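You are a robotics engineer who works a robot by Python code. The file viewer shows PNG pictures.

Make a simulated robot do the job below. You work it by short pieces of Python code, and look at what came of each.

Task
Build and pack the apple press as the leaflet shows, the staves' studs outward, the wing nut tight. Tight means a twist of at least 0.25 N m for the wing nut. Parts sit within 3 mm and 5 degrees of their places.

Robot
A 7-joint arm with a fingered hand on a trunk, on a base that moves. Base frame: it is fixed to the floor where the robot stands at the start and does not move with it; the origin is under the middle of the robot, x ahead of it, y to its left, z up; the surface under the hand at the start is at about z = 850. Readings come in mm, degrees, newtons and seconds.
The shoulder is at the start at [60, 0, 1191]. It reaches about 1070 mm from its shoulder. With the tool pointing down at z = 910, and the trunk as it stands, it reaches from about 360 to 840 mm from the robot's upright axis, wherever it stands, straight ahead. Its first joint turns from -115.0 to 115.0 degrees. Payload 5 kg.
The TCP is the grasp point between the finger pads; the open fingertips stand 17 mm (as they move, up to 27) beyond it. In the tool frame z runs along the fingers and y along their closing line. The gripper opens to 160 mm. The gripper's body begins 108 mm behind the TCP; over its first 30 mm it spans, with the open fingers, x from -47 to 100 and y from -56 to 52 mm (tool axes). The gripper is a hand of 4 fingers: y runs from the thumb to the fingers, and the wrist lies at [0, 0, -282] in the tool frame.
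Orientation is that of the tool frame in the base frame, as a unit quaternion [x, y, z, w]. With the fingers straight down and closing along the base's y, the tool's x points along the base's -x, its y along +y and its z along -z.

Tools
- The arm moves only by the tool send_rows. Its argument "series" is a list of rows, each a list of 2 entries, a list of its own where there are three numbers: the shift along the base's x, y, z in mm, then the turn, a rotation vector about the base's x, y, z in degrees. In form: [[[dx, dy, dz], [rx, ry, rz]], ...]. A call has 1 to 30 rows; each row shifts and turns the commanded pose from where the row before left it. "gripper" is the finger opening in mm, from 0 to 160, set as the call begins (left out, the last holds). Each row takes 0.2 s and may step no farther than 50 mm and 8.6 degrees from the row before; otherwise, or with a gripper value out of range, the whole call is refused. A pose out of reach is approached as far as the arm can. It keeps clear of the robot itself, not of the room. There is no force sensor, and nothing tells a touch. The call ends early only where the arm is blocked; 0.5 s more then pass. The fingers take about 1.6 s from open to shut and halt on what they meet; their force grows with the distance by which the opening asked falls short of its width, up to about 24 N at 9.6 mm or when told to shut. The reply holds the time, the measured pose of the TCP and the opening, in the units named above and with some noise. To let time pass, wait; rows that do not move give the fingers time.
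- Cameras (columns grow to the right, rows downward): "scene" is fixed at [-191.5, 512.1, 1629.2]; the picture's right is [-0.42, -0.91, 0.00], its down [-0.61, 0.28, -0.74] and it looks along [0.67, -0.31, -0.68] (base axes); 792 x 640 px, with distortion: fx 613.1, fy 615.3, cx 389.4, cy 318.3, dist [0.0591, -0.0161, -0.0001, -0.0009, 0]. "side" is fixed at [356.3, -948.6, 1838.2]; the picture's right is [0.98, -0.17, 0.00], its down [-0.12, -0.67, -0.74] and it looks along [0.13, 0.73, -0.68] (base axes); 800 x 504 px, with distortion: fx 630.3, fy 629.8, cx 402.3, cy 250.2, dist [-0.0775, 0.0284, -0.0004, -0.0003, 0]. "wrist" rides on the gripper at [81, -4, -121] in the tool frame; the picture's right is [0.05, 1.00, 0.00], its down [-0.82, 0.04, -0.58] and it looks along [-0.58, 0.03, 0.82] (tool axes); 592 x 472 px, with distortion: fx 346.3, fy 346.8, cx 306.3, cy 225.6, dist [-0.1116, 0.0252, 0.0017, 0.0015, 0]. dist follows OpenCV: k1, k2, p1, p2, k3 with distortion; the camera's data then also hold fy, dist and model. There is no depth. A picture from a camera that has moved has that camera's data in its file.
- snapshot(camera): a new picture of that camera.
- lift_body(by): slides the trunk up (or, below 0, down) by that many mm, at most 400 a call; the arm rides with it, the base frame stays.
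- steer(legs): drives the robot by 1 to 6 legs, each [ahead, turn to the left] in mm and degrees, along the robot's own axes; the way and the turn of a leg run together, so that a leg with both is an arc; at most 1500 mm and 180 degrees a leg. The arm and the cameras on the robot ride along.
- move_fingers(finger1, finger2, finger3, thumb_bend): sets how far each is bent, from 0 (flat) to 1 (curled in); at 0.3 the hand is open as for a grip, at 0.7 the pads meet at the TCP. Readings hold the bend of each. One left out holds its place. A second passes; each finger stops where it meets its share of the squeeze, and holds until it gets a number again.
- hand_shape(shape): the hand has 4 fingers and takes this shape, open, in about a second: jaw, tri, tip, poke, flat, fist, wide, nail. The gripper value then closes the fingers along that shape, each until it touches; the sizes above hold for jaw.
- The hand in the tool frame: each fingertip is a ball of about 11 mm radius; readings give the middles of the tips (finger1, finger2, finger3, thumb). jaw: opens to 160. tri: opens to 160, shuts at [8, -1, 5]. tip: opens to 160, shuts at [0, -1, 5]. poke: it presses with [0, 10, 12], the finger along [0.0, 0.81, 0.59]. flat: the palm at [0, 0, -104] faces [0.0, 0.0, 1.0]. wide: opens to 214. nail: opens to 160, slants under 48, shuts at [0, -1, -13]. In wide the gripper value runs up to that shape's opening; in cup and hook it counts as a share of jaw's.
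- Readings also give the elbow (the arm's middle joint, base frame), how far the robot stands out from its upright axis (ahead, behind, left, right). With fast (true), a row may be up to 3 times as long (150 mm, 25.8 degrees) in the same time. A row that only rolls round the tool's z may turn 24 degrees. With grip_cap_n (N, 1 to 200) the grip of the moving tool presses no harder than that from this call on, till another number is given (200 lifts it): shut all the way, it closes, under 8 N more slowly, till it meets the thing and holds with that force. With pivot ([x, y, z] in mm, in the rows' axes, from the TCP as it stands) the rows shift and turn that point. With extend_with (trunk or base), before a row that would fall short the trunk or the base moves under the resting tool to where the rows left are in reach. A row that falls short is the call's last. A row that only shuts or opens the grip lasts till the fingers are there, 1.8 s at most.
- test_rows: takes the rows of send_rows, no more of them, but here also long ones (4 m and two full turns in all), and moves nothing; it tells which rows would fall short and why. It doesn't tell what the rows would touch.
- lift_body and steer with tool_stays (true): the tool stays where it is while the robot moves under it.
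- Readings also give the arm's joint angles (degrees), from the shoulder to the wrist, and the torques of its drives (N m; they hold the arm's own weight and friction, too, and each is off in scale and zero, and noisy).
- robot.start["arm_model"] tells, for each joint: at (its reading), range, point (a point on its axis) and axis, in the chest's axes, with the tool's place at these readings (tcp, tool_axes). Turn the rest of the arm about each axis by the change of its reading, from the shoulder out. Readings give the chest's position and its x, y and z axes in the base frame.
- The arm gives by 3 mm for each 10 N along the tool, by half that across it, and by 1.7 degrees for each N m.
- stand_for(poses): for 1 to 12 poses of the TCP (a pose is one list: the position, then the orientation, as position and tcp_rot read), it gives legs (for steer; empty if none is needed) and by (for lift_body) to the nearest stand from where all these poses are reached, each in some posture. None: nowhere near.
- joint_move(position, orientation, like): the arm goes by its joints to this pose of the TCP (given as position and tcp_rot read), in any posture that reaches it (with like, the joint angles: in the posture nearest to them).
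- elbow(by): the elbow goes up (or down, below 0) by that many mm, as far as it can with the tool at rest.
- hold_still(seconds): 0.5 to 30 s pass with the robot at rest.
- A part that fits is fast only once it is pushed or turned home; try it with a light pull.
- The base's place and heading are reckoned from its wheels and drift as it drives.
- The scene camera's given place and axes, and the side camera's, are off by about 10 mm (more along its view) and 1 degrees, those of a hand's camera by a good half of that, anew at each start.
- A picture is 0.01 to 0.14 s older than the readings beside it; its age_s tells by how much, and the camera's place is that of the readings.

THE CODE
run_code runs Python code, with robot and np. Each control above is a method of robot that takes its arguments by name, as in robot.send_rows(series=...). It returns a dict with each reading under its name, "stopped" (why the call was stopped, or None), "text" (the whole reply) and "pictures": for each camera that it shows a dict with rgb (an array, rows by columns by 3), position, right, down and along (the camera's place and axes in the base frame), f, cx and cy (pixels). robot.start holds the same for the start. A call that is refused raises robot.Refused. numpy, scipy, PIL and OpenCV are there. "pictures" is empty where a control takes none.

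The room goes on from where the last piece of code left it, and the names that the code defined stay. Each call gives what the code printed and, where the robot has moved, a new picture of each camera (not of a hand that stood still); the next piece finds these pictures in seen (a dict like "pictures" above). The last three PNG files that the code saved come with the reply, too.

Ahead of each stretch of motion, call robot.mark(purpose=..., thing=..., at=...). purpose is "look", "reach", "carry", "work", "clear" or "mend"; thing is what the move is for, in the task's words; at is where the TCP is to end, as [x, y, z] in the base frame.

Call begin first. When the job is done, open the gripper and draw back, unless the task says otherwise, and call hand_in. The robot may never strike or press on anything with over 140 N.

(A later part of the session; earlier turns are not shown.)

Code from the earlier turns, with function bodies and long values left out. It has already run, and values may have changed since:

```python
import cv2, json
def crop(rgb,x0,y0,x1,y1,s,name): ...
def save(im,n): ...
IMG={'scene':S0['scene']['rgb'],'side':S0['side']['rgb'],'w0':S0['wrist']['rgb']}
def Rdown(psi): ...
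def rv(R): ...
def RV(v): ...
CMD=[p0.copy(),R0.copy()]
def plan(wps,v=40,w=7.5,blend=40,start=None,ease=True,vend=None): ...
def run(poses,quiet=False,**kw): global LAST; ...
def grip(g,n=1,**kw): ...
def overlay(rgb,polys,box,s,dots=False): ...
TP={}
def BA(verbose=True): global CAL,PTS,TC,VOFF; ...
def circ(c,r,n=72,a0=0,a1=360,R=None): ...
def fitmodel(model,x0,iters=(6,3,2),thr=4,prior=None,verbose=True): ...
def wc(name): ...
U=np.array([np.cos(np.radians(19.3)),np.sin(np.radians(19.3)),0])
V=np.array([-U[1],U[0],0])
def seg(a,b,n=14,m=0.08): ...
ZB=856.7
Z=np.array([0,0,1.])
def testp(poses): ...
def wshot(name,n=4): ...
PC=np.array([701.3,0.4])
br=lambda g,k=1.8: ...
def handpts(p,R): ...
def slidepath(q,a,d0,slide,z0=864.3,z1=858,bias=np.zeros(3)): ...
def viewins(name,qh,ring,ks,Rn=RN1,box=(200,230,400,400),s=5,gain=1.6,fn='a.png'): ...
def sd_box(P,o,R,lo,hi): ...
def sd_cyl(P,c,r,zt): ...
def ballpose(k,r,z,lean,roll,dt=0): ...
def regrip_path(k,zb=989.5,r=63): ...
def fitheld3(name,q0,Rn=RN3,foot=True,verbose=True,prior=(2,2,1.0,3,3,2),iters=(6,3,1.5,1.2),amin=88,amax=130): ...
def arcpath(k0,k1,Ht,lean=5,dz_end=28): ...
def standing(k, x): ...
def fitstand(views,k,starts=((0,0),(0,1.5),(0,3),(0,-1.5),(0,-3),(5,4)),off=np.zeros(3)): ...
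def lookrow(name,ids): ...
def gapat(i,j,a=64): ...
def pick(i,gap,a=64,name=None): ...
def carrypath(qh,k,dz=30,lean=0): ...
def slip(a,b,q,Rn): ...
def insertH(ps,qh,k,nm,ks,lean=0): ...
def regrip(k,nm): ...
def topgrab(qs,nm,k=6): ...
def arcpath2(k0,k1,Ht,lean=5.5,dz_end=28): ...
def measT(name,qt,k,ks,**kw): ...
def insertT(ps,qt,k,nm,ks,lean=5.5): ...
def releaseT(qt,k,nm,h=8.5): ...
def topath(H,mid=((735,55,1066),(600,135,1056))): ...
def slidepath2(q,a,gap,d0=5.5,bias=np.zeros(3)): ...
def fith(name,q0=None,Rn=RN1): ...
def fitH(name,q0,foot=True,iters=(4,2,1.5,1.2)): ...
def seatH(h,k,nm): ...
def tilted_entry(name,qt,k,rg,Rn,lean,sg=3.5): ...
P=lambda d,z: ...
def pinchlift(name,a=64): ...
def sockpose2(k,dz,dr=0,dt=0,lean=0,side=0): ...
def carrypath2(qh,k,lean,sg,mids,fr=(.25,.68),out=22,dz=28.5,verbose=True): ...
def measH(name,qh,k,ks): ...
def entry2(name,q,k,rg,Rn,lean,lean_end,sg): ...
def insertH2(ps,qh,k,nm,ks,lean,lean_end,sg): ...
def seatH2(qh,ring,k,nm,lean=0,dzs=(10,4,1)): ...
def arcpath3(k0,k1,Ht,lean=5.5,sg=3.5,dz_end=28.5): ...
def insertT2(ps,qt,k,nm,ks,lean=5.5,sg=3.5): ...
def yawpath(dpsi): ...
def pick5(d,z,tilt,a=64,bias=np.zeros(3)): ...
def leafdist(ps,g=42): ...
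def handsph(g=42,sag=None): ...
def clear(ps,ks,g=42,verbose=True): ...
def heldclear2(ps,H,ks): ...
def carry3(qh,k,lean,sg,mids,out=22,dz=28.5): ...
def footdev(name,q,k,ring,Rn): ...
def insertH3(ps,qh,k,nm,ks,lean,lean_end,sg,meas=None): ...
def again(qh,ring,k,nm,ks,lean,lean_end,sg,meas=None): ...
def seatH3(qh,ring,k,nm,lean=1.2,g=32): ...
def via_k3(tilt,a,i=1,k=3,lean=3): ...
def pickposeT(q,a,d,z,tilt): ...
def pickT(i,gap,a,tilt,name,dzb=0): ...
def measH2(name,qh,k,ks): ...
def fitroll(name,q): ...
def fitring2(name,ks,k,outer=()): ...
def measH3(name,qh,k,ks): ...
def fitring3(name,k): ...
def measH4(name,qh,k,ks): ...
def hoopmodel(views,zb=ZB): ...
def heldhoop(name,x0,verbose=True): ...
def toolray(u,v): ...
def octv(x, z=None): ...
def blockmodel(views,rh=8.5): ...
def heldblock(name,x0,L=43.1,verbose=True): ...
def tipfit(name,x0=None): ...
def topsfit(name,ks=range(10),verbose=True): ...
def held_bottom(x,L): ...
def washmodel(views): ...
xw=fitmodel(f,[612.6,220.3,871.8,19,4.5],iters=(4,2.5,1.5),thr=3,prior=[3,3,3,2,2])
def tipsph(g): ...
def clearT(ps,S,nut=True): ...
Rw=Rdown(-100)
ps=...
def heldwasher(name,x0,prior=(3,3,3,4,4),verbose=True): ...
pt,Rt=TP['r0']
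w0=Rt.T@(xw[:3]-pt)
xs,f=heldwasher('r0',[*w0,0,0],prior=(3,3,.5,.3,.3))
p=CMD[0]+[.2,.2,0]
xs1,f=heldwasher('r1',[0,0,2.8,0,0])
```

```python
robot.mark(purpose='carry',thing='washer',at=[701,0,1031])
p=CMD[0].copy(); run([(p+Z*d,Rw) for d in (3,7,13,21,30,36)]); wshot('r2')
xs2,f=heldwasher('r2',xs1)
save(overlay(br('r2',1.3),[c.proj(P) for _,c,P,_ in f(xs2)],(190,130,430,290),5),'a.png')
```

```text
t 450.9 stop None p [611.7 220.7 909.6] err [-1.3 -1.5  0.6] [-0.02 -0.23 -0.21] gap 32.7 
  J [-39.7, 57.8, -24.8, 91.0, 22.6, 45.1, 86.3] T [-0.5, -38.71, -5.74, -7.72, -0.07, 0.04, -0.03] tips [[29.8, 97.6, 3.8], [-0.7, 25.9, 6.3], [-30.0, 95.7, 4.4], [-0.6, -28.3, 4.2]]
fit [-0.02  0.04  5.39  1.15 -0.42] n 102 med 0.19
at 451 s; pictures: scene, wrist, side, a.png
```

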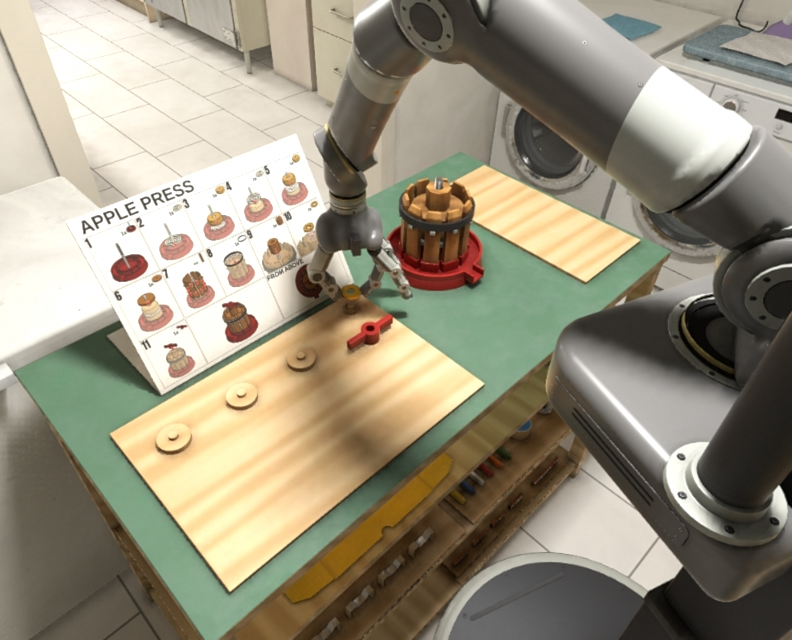

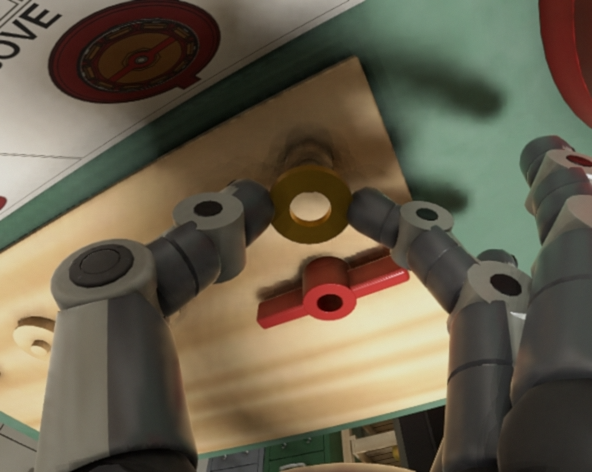

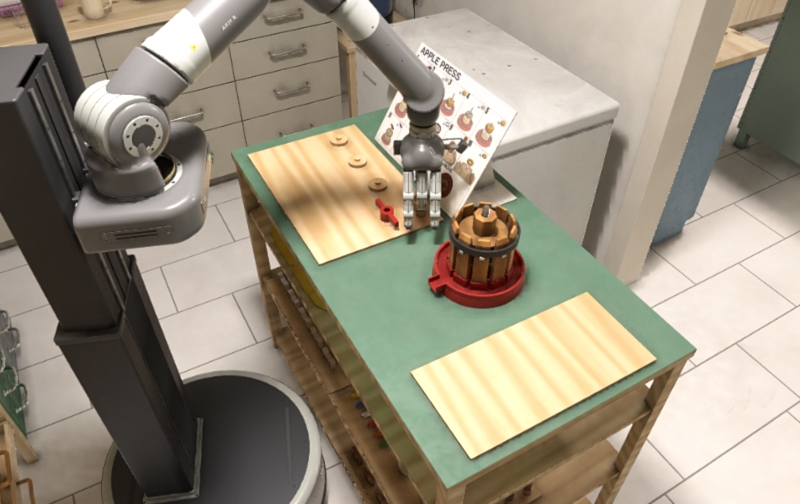

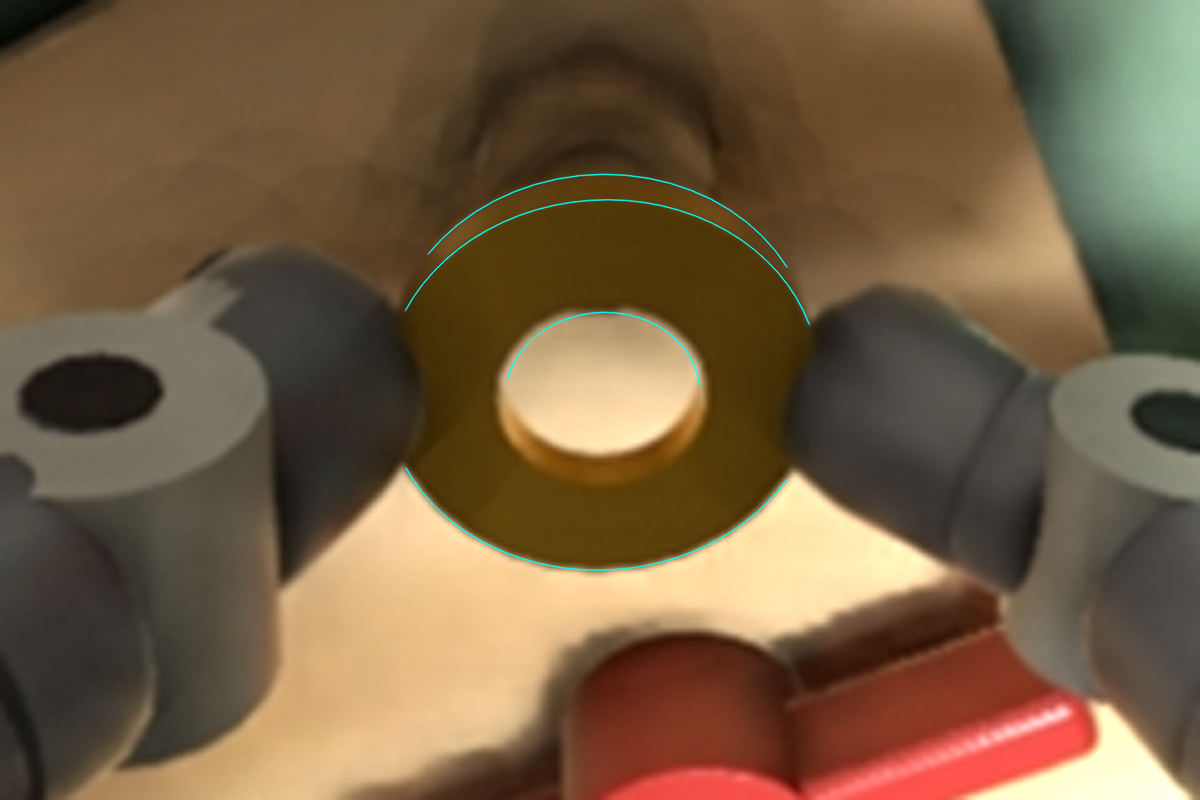

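```python
tgt=np.array([PC[0]+.2,PC[1]+1.0,1057.])
ps=plan([(np.array([616,212,1020.]),Rw),(np.array([655,120,1076.]),Rw),(tgt+Z*17,Rw),(tgt,Rw)],v=34,blend=26)
clearT(ps,tipsph(33)); testp(ps)
run(ps); wshot('r3')
xs3,f=heldwasher('r3',xs2); xr,fr=topsfit('r3',ks=[8,9,0,1,2,3,7])
pt,Rt=TP['r3']; bot=pt+Rt@held_bottom(xs3,4.9); tip=np.array([*PC,1042.7])+xr+[-.4,-.2,0]; print('bottom-tip',bot-tip)
c=wc('r3')
save(overlay(br('r3',1.4),[c_.proj(P) for _,c_,P,_ in f(xs3)]+[c.proj(circ(tip,5))],(210,100,410,280),5),'a.png')
```

```text
[('hoop', 34.2), ('hoop', 31.9), ('hoop', 30.7), ('staves', 39.3), ('staves', 39.0), ('staves', 33.3), ('block', 39.8), ('spindle', 25.1), ('spindle', 22.3), ('spindle', 23.5), ('spindle', 15.6), ('spindle', 15.5), ('spindle', 9.3)]
every row is in reach
t 453.9 stop None p [ 700.1   -0.7 1057. ] err [-1.4 -2.1  0. ] [-0.01 -0.11 -0.1 ] gap 32.7 
  J [-19.6, 49.1, -30.4, 82.1, 9.5, 65.8, 64.7] T [-0.71, -40.16, -6.61, -10.44, -0.03, -0.23, -0.12] tips [[29.8, 97.6, 3.8], [-0.7, 25.9, 6.3], [-29.7, 94.2, 3.3], [-0.6, -28.3, 4.2]]
fit [-0.37  0.09  6.23  0.71 -5.19] n 85 med 0.44
fit [-0.51 -0.33 -0.78] n 94 med 0.29
bottom-tip [-1.17 -0.59  4.36]
at 454 s; pictures: scene, wrist, side, a.png
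```

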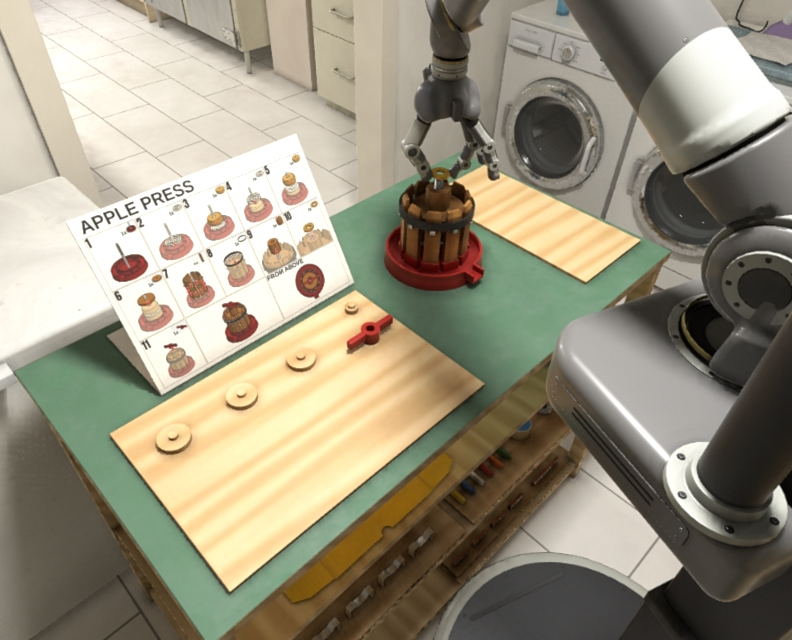

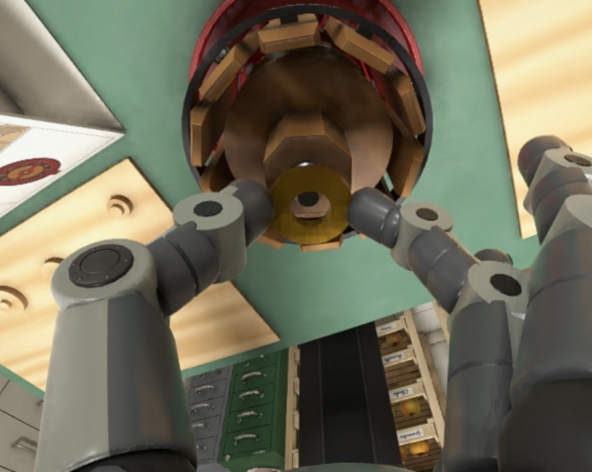

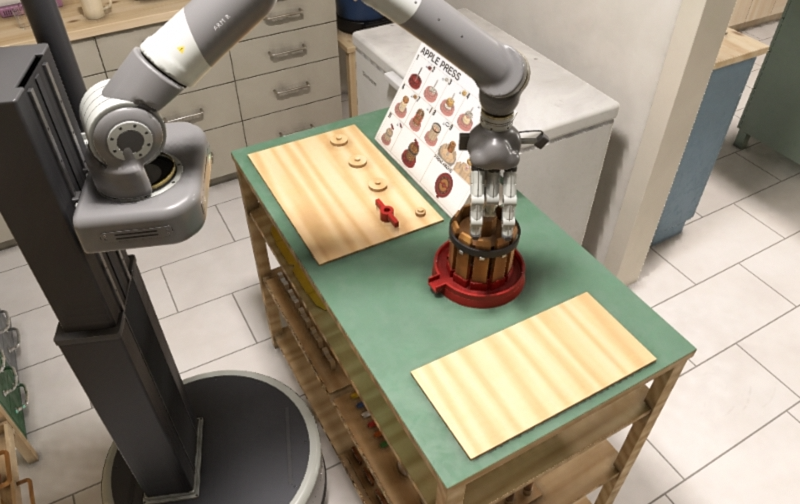

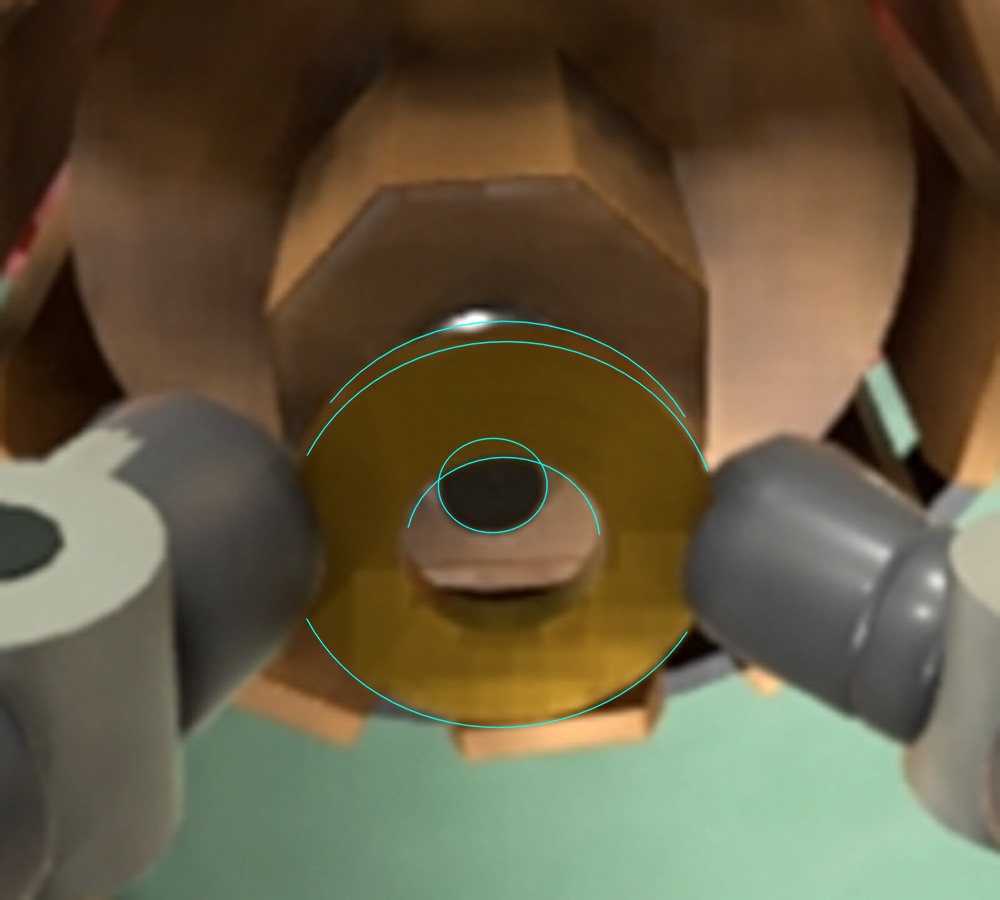

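```python
p=CMD[0]+[.6,.7,0]
run([(np.r_[p[:2],z],Rw) for z in (1054.5,1051,1047,1043,1040.5,1039.3)]); wshot('r4')
xs4,f=heldwasher('r4',xs2)
save(overlay(br('r4',1.4),[c_.proj(P) for _,c_,P,_ in f(xs4)],(210,100,410,280),5),'a.png')
```

```text
t 455.3 stop None p [ 700.2    0.5 1039.8] err [-1.9 -1.6  0.5] [-0.01 -0.11 -0.1 ] gap 32.7 
  J [-19.3, 50.7, -29.8, 82.0, 10.7, 64.0, 65.0] T [-0.54, -40.74, -6.16, -10.36, -0.03, -0.16, -0.05] tips [[29.8, 97.6, 3.8], [-0.7, 25.9, 6.3], [-29.7, 94.2, 3.3], [-0.6, -28.3, 4.2]]
fit [ 0.58 -0.04  4.29  1.21 -0.44] n 93 med 0.12
at 455 s; pictures: scene, wrist, side, a.png
```

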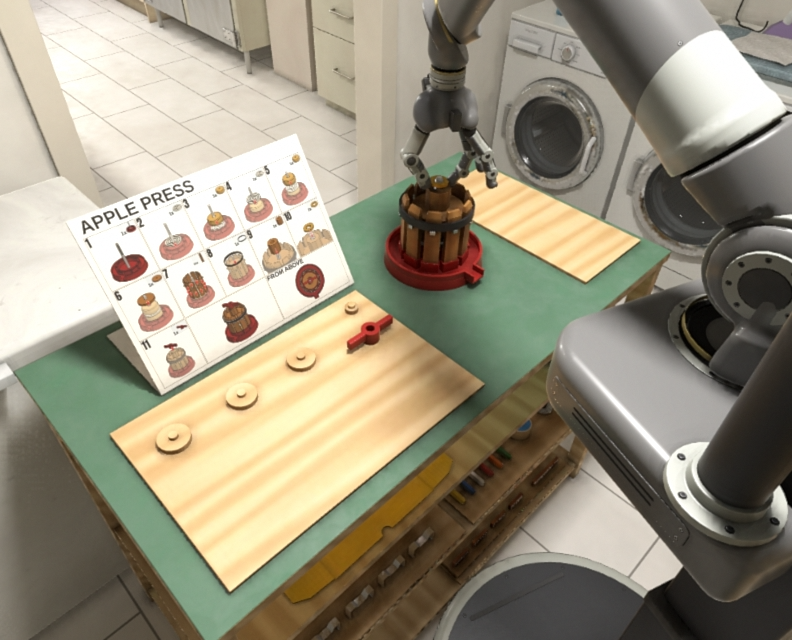

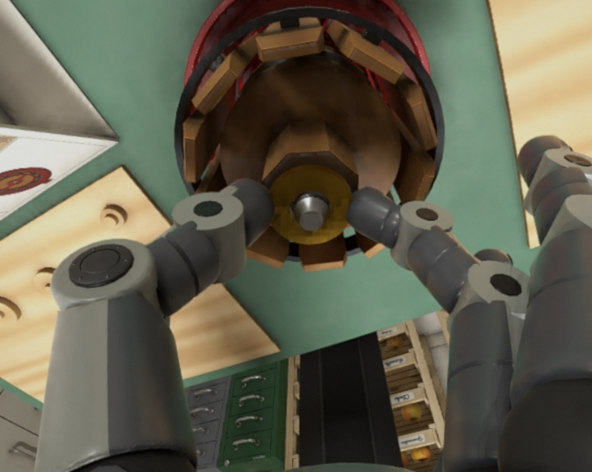

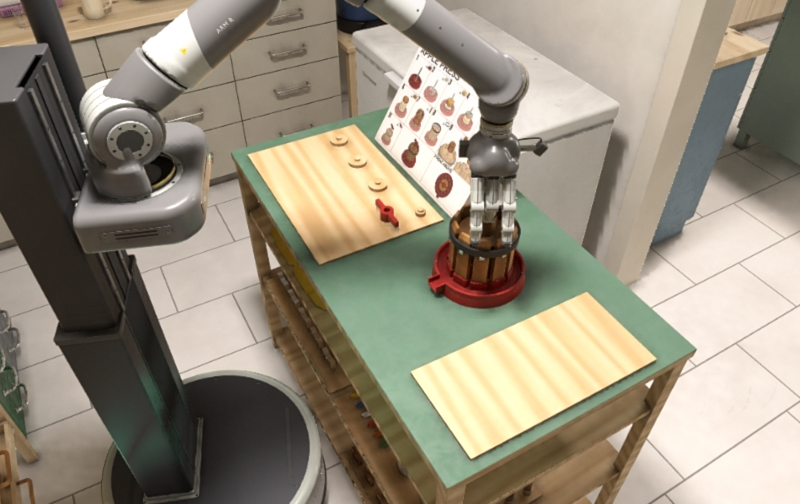

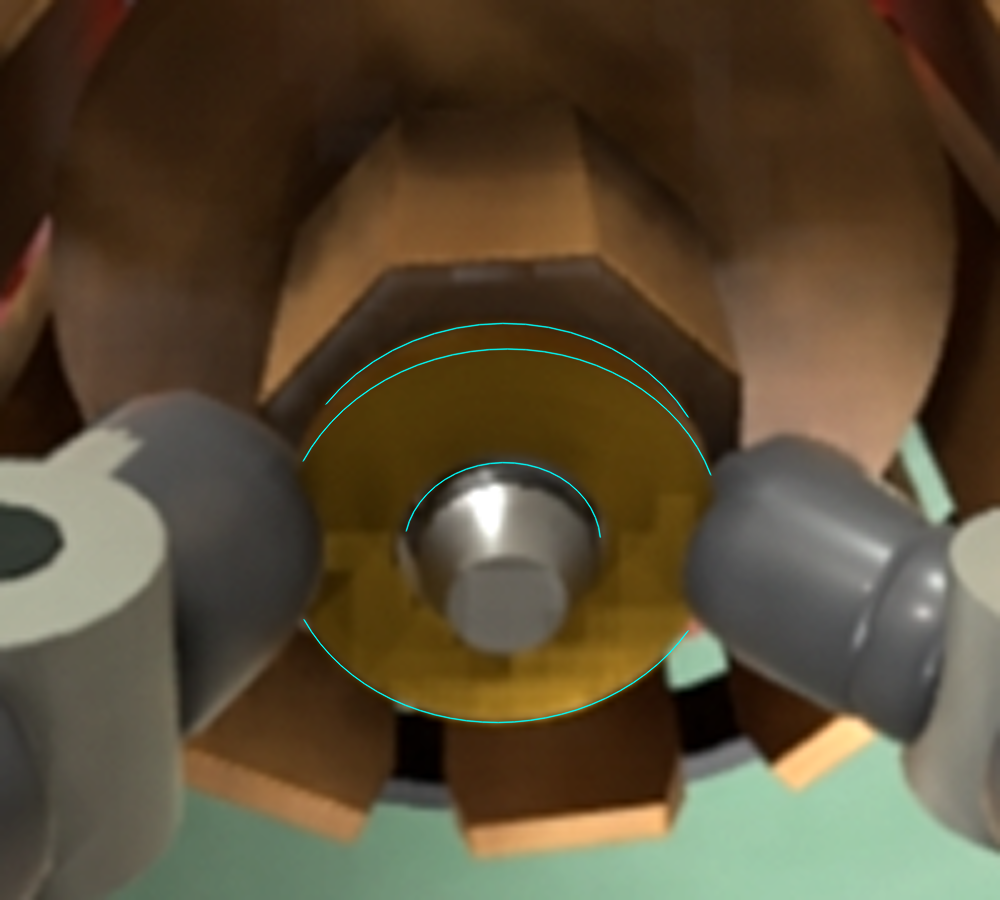

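```python
robot.mark(purpose='clear',thing='washer',at=CMD[0].tolist())
run([(CMD[0]-Z*.6,Rw),(CMD[0]-Z*.6,Rw)],gripper=50); wshot('r5')
xs5,f=heldwasher('r5',[0.3,0,12.6,0,0],prior=(3,3,3,1,1)); pt,Rt=TP['r5']; print('washer top',pt+Rt@xs5[:3]); xr,fr=topsfit('r5',ks=[8,9,0,1,2])
save(overlay(br('r5',1.4),[c_.proj(P) for _,c_,P,_ in f(xs5)],(210,100,410,280),5),'a.png')
ims=[]
NC=np.array([528.75,217.6,882.4])
for n in ['r0','r1','b0','p2']:
    uv=wc(n).proj(NC[None]-[0,0,8])[0].astype(int); x0,y0=int(np.clip(uv[0]-110,0,372)),int(np.clip(uv[1]-60,0,352))
    ims.append(cv2.resize(br(n,1.3)[y0:y0+120,x0:x0+220],None,fx=4,fy=4,interpolation=cv2.INTER_CUBIC))
save(np.vstack([np.hstack(ims[:2]),np.hstack(ims[2:])]),'b.png')
crop(br('r1',2.2),0,0,230,140,6,'c.png')
```

```text
t 457.0 stop None p [ 700.5    0.5 1039.7] err [-1.6 -1.6  1. ] [-0.02 -0.23 -0.1 ] gap 49.9 
  J [-19.3, 50.7, -29.8, 82.0, 10.7, 64.0, 65.0] T [-0.7, -39.12, -5.99, -10.55, -0.1, 0.01, -0.12] tips [[29.8, 120.5, -11.9], [0.2, 34.7, 5.8], [-30.5, 124.4, -14.3], [-0.1, -37.8, 3.9]]
fit [ 1.69 -1.38  9.49  1.92  2.04] n 79 med 0.27
washer top [ 702.78    1.27 1030.09]
fit [-1.   -0.43 -0.93] n 74 med 0.34
at 457 s; pictures: scene, wrist, side, a.png, b.png, c.png
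```

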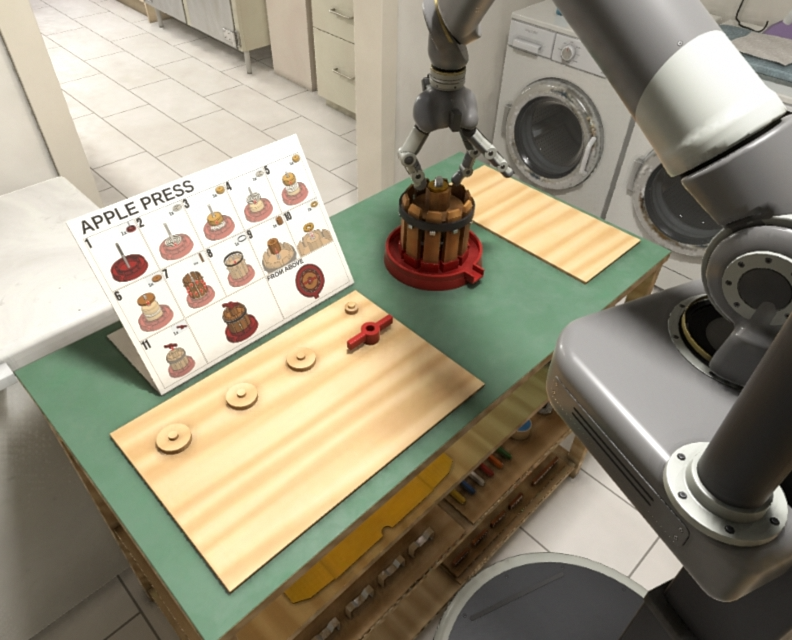

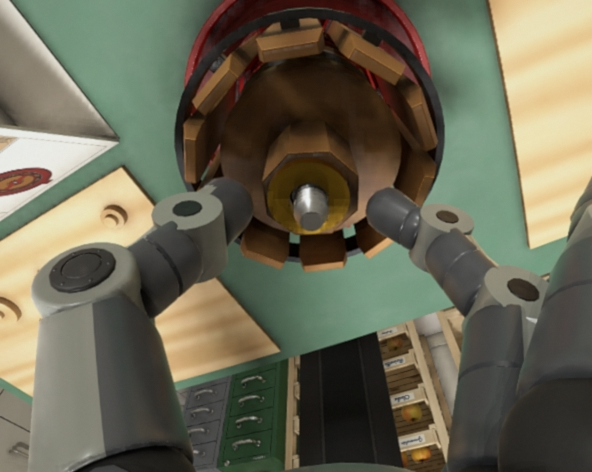

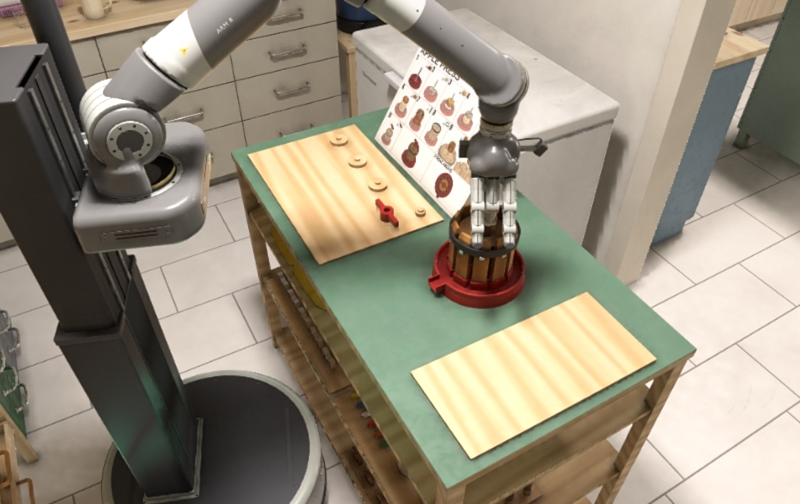

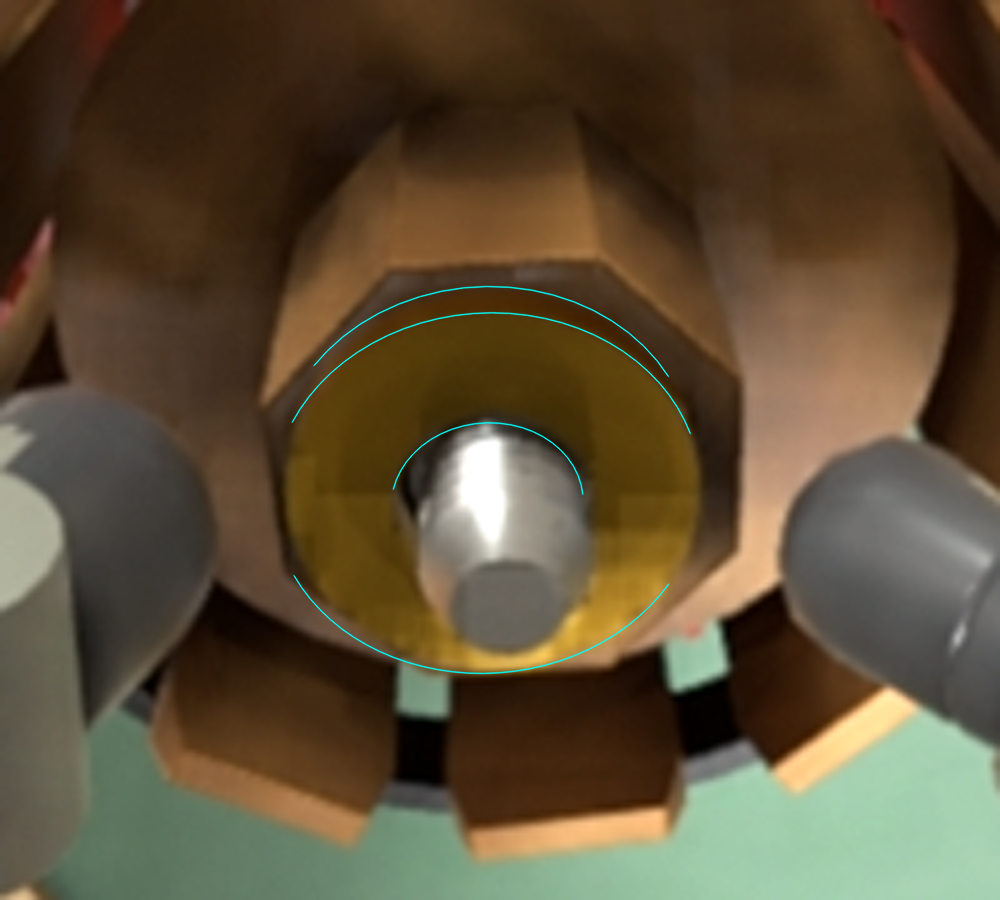

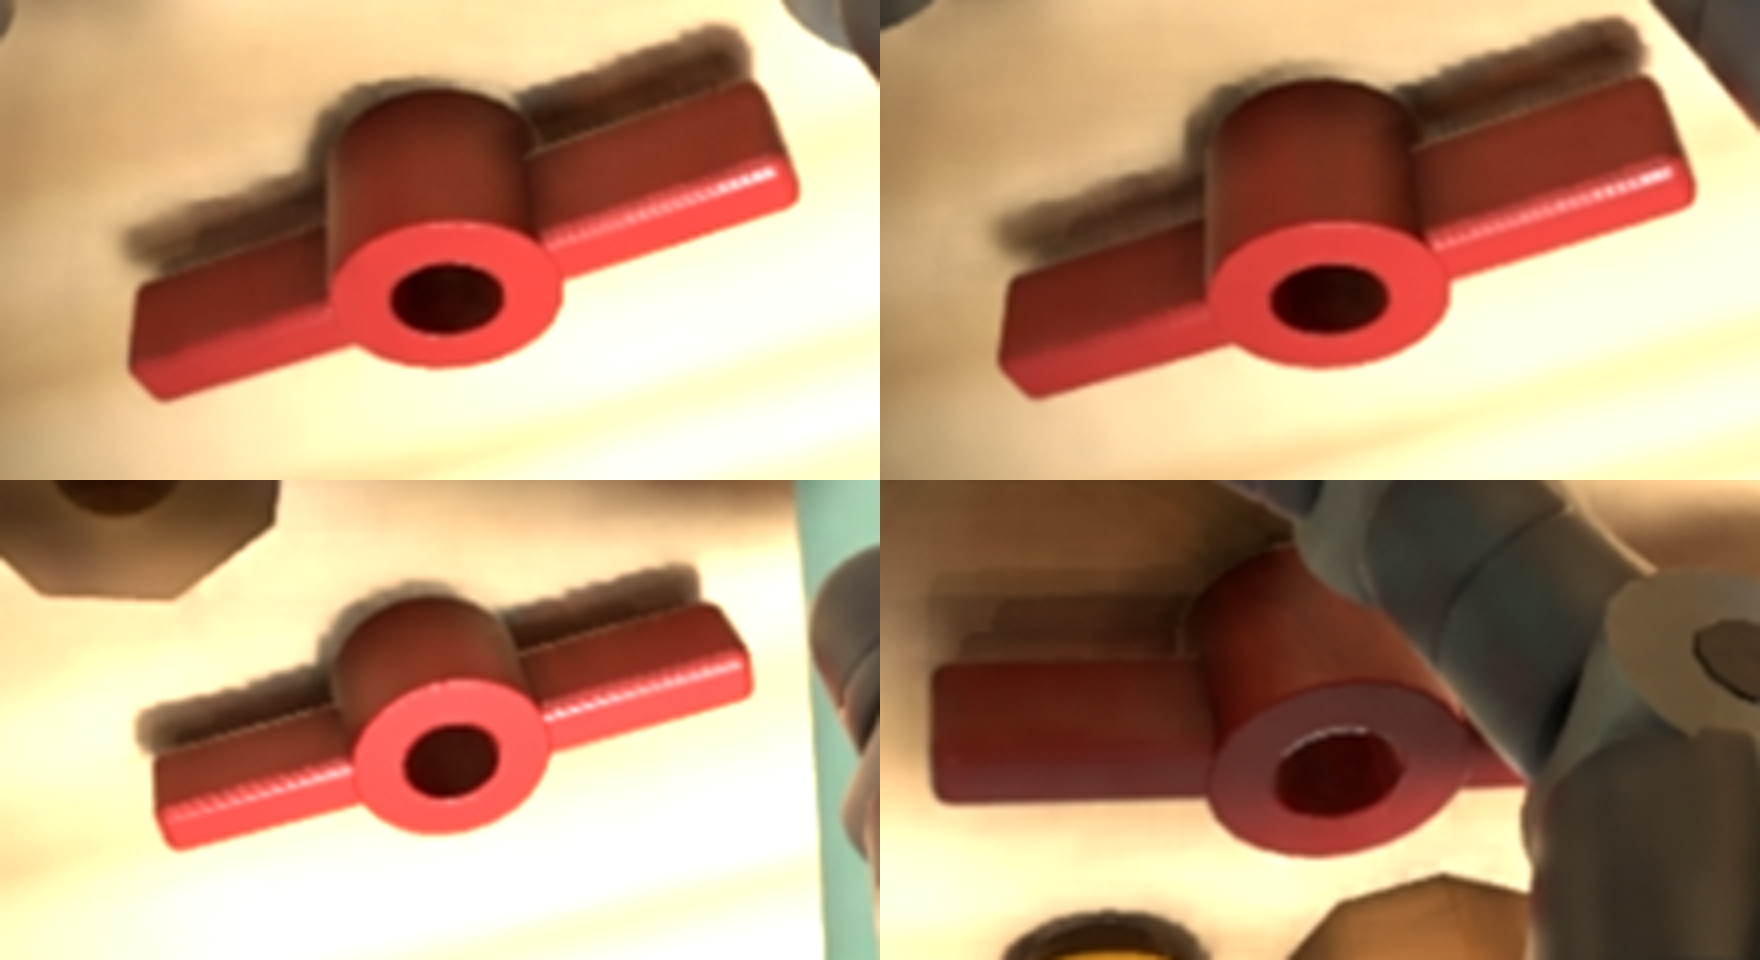

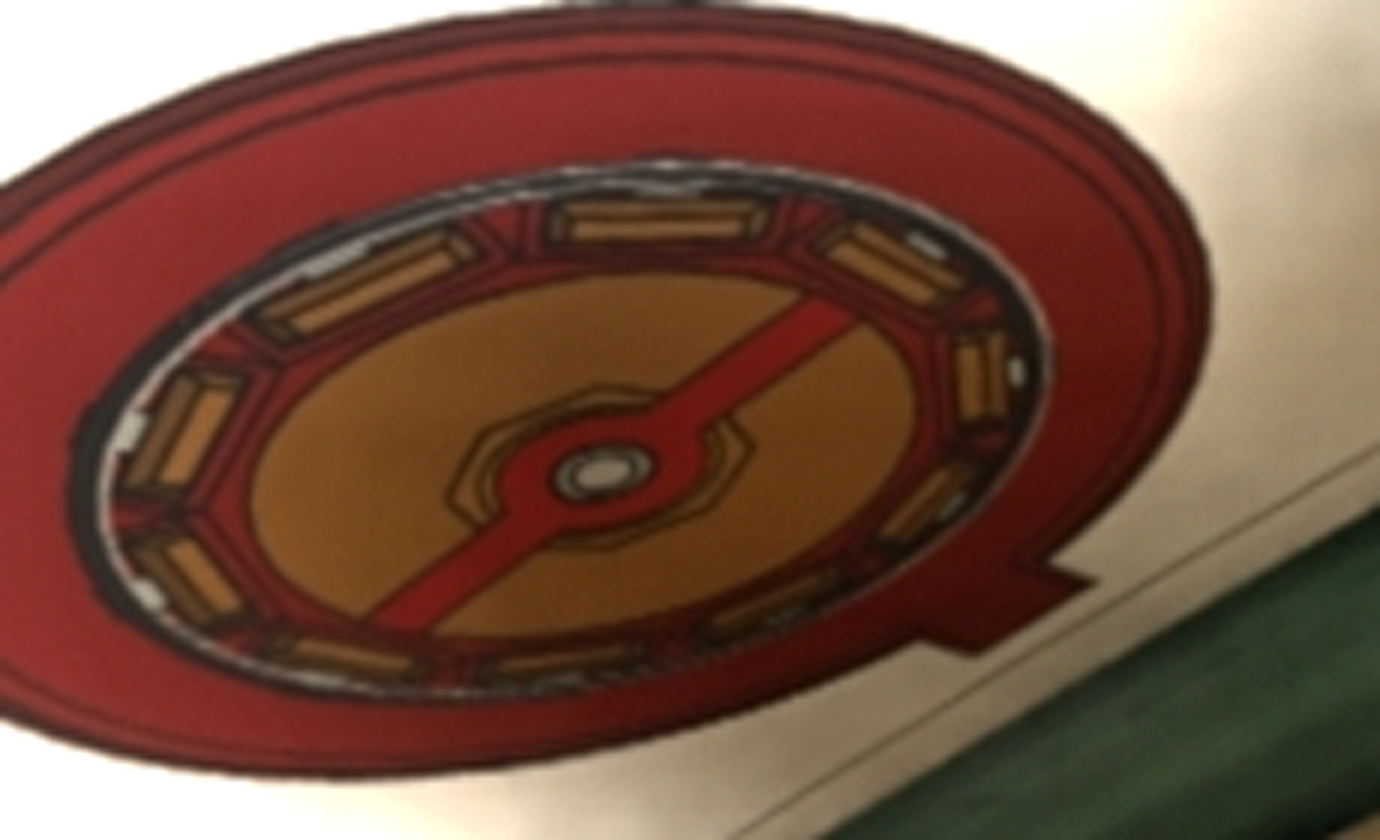

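```python
def nutedges(o,R,c,g,hole=True):
    """o top centre, R: x along wings, z up; g=(rhub,rhole,H,L,T,wtop,wbot)"""
    rh,ro,H,L,T,w0,w1=g; W=lambda P:o+np.atleast_2d(P)@R.T; cl=R.T@(c.t-o); az=np.degrees(np.arctan2(cl[1],cl[0])); out=[]
    out+=[W(circ([0,0,0],rh,20,22,158)),W(circ([0,0,0],rh,20,202,338))]
    if hole: out.append(W(circ([0,0,0],ro,36)))
    s=np.sign(cl[1]) 
    for sx in(-1,1):
        out.append(W(seg(np.array([sx*21,-s*(T/2-.5),-w0-.5]),np.array([sx*(L-3),-s*(T/2-.5),-w0-.5]),10,0)))
        if abs(cl[1])>25: out.append(W(seg(np.array([sx*25,s*(T/2-.5),-w1+.5]),np.array([sx*(L-3),s*(T/2-.5),-w1+.5]),10,0)))
        else: out.append(W(seg(np.array([sx*21,s*(T/2-.5),-w0-.5]),np.array([sx*(L-3),s*(T/2-.5),-w0-.5]),10,0)))
        if sx*cl[0]<L: out.append(W(seg(np.array([sx*(L-.5),-T/2+1.5,-w0-.5]),np.array([sx*(L-.5),T/2-1.5,-w0-.5]),4,0)))
    out.append(W(circ([0,0,-H],rh,16,az-45,az+45)))
    return out
names=['r0','r1','r2','b0','b3','g21','w13']
def f(x):
    out=[]
    for n in names:
        c=wc(n); out+=[(IMG[n],c,P,'edge') for P in nutedges(x[:3],RV([0,0,x[3]]),c,(x[4],x[5],x[2]-ZB,x[6],x[7],x[8],x[9]))]
    return out
xn=fitmodel(f,[528.4,217.8,882.6,109.3,16.3,8,52,9,.5,18.5],iters=(4,2.5,1.5),thr=3,prior=[3,3,3,3,2,2,2,2,1,2])
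NG=(xn[4],xn[5],xn[2]-ZB,*xn[6:10]); print(NG)
ims=[]
for n in ['r0','r2','b0','g21']:
    c=wc(n); uv=c.proj(xn[None,:3]-[0,0,8])[0].astype(int); x0,y0=int(np.clip(uv[0]-110,0,372)),int(np.clip(uv[1]-60,0,352))
    ims.append(overlay(br(n,1.1),[c.proj(P) for P in nutedges(xn[:3],RV([0,0,xn[3]]),c,NG)],(x0,y0,x0+220,y0+120),4))
save(np.vstack([np.hstack(ims[:2]),np.hstack(ims[2:])]),'b.png')
```

```text
fit [528.29 217.67 883.54 109.21  16.65   8.06  51.31  10.95   0.44  17.46] n 822 med 0.39
(np.float64(16.647634706210873), np.float64(8.06250673004806), np.float64(26.84107269437311), np.float64(51.30555958611151), np.float64(10.954852810955625), np.float64(0.43744627211229214), np.float64(17.45879356397194))
at 457 s; pictures: b.png
```

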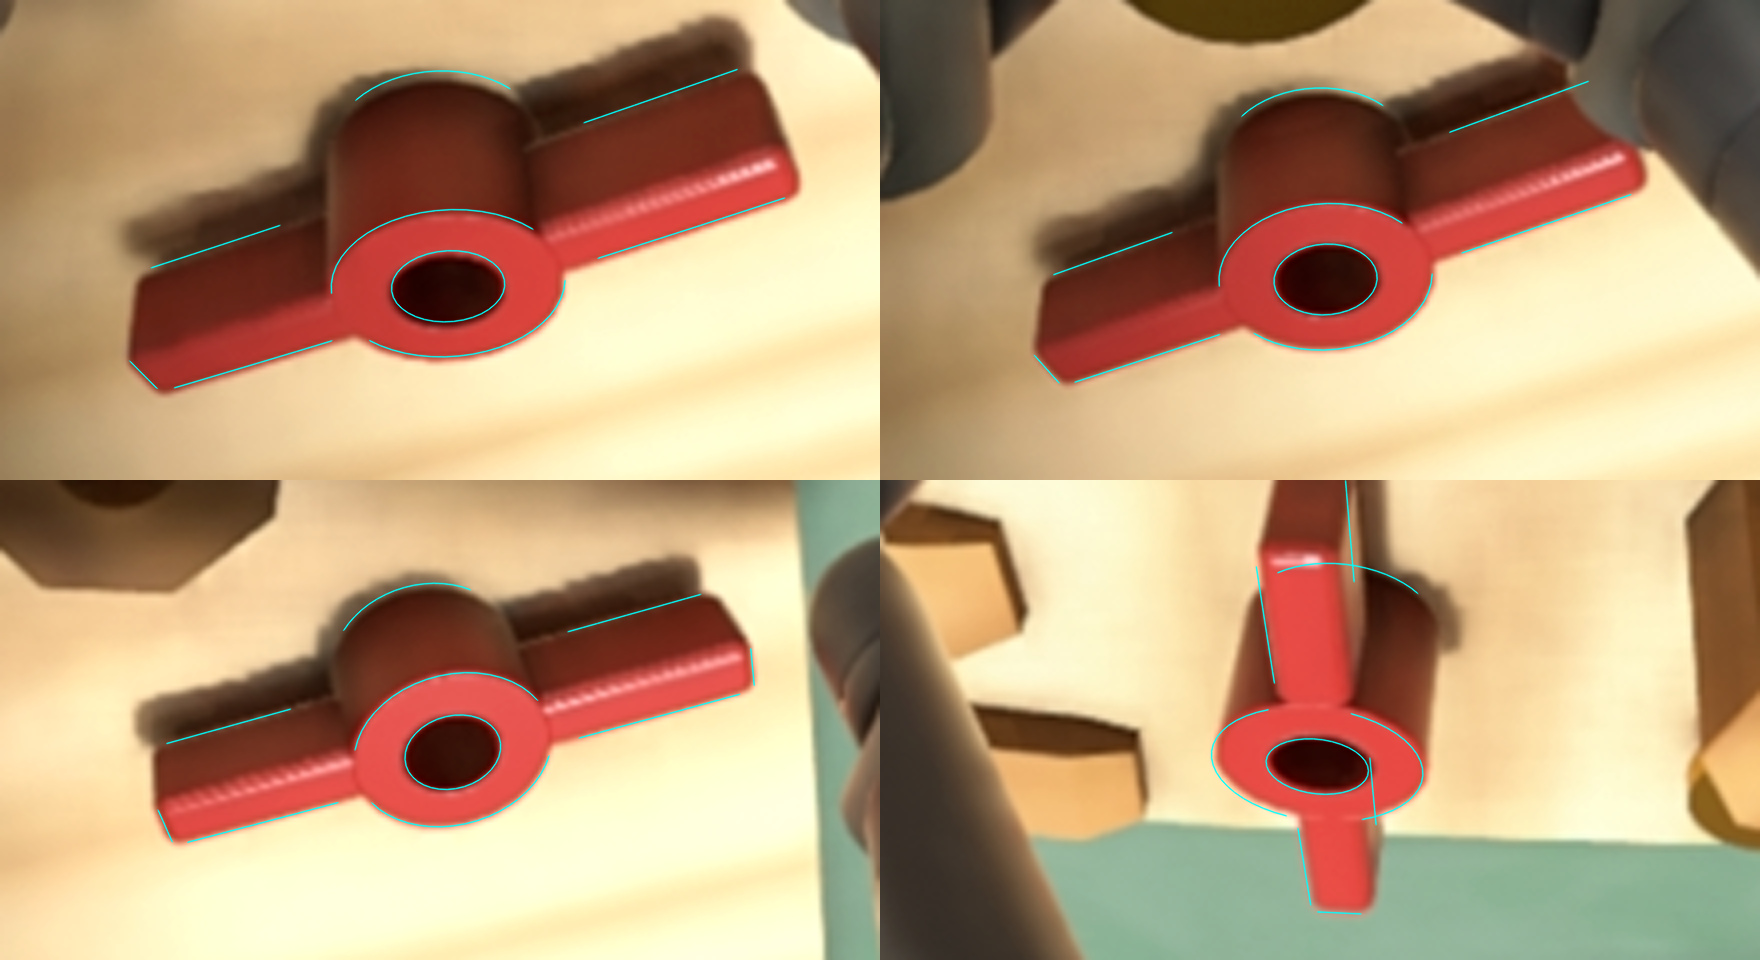

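```python
NC=np.array([528.3,217.7,883.2]); NG=(16.6,8.05,26.3,51.3,10.3,.45,17.5)
Rn=Rdown(-25); p=CMD[0].copy()
ps=plan([(np.r_[p[:2],1076],CMD[1]),(np.array([625,100,1070.]),Rdown(-72)),(np.array([529.8,219,985.]),Rdown(-33)),(np.array([529.8,219,905.]),Rn)],v=42,w=7.8,blend=26)
clearT(ps,tipsph(50)); print(leafdist(ps,50)); testp(ps)
print(robot.start['arm_model'])
```

```text
[('spindle', 15.8), ('spindle', 22.1), ('spindle', 19.7), ('spindle', 23.2), ('spindle', 13.4), ('spindle', 23.7), ('spindle', 25.0), ('staves', 30.8), ('staves', 29.2), ('hoop', 43.3), ('hoop', 58.8), ('nut', 44.8), ('nut', 19.2), ('nut', 7.0)]
[153, 159, 154, 155, 158, 147, 143, 143, 120, 104, 88, 66, 51, 43]
every row is in reach
{'at': [-10.69, 12.29, -0.52, 110.14, -18.38, 67.58, -98.38], 'range': [[-112.0, 112.0], [-18.0, 155.0], [-147.0, 147.0], [2.0, 147.0], [-164.0, 164.0], [-164.0, 164.0], [-172.0, 172.0]], 'point': [[60.0, -0.1, -99.9], [59.9, -0.1, 0.1], [84.2, 4.5, 113.5], [178.9, 22.0, 369.7], [304.3, 44.4, 335.6], [526.4, 84.1, 192.3], [526.4, 84.1, 122.3]], 'axis': [[0.0, 0.0001, -1.0], [-0.1856, 0.9826, 0.0001], [0.2091, 0.0394, 0.9771], [-0.1769, 0.9842, -0.0018], [0.831, 0.1484, -0.5361], [0.1263, 0.8567, -0.5001], [0.0001, 0.0001, -1.0]], 'slides': [False, False, False, False, False, False, False], 'tcp': [526.4, 84.1, -89.4], 'tool_axes': [[-1.0, 0.0, -0.0001], [0.0, 1.0, 0.0001], [0.0001, 0.0001, -1.0]]}
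at 457 s; pictures: scene, wrist, side
```

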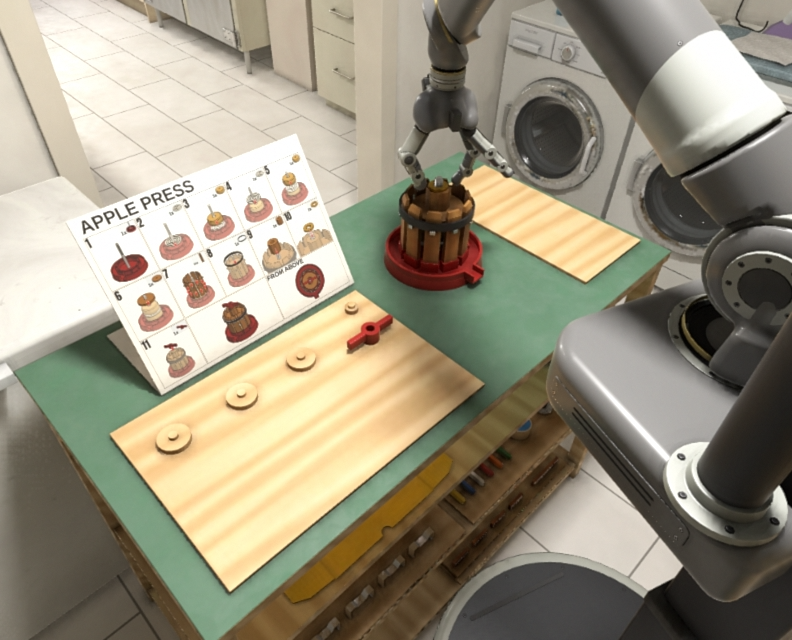

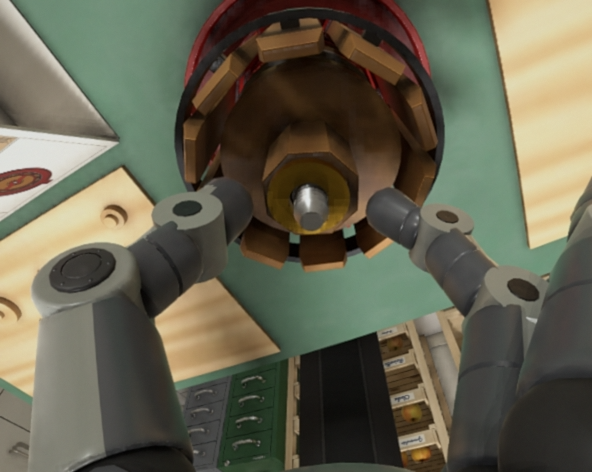

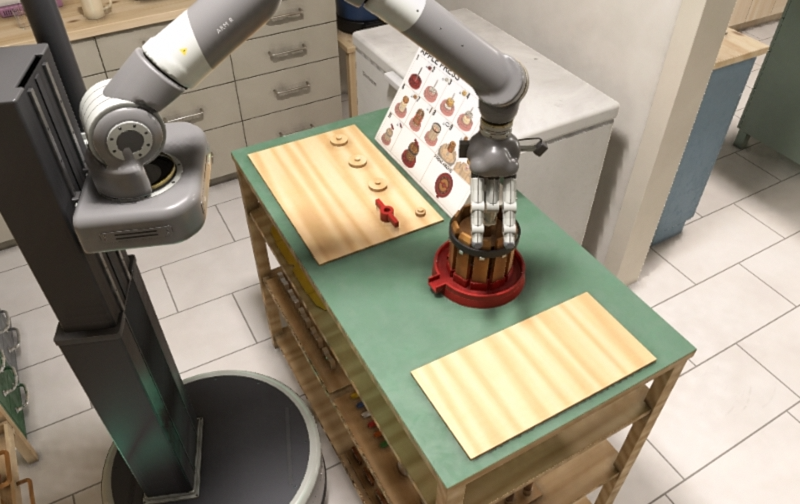

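```python
robot.mark(purpose='reach',thing='wing nut',at=[528.3,217.7,880])
ps=plan([(np.r_[p[:2],1078],CMD[1]),(np.array([625,100,1073.]),Rdown(-72)),(np.array([529.8,219,985.]),Rdown(-33)),(np.array([529.8,219,900.]),Rn)],v=42,w=7.8,blend=26)
run(ps); wshot('n0')
def nutfit(name,x0,prior=(3,3,1,4),verbose=True,hole=True):
    c=wc(name); f=lambda x:[(IMG[name],c,P,'edge') for P in nutedges(x[:3],RV([0,0,x[3]]),c,NG,hole)]
    x=fitmodel(f,x0,iters=(5,2.5,1.5),thr=3,prior=list(prior),verbose=verbose); return x,f
x,f=nutfit('n0',[*NC,109.3]); pt,Rt=TP['n0']; print(pt,'nut in tool',Rt.T@(x[:3]-pt))
save(overlay(br('n0',1.2),[c.proj(P) for _,c,P,_ in f(x)],(170,70,450,300),4),'a.png')
```

```text
t 460.3 stop None p [529.1 218.4 899.8] err [-0.7 -0.6 -0.2] [ 0.07  0.32 -0.16] gap 49.7 
  J [-30.7, 49.5, -7.1, 106.2, 5.8, 29.3, 31.8] T [-0.66, -36.37, -1.23, -6.48, 0.04, -0.17, -0.05] tips [[30.3, 125.1, -14.8], [0.2, 34.7, 5.8], [-30.5, 124.4, -14.3], [-0.1, -37.8, 3.9]]
fit [528.39 217.72 883.14 108.66] n 111 med 0.38
[529.08 217.79 900.12] nut in tool [-0.33 -0.52 16.98]
at 460 s; pictures: scene, wrist, side, a.png
```

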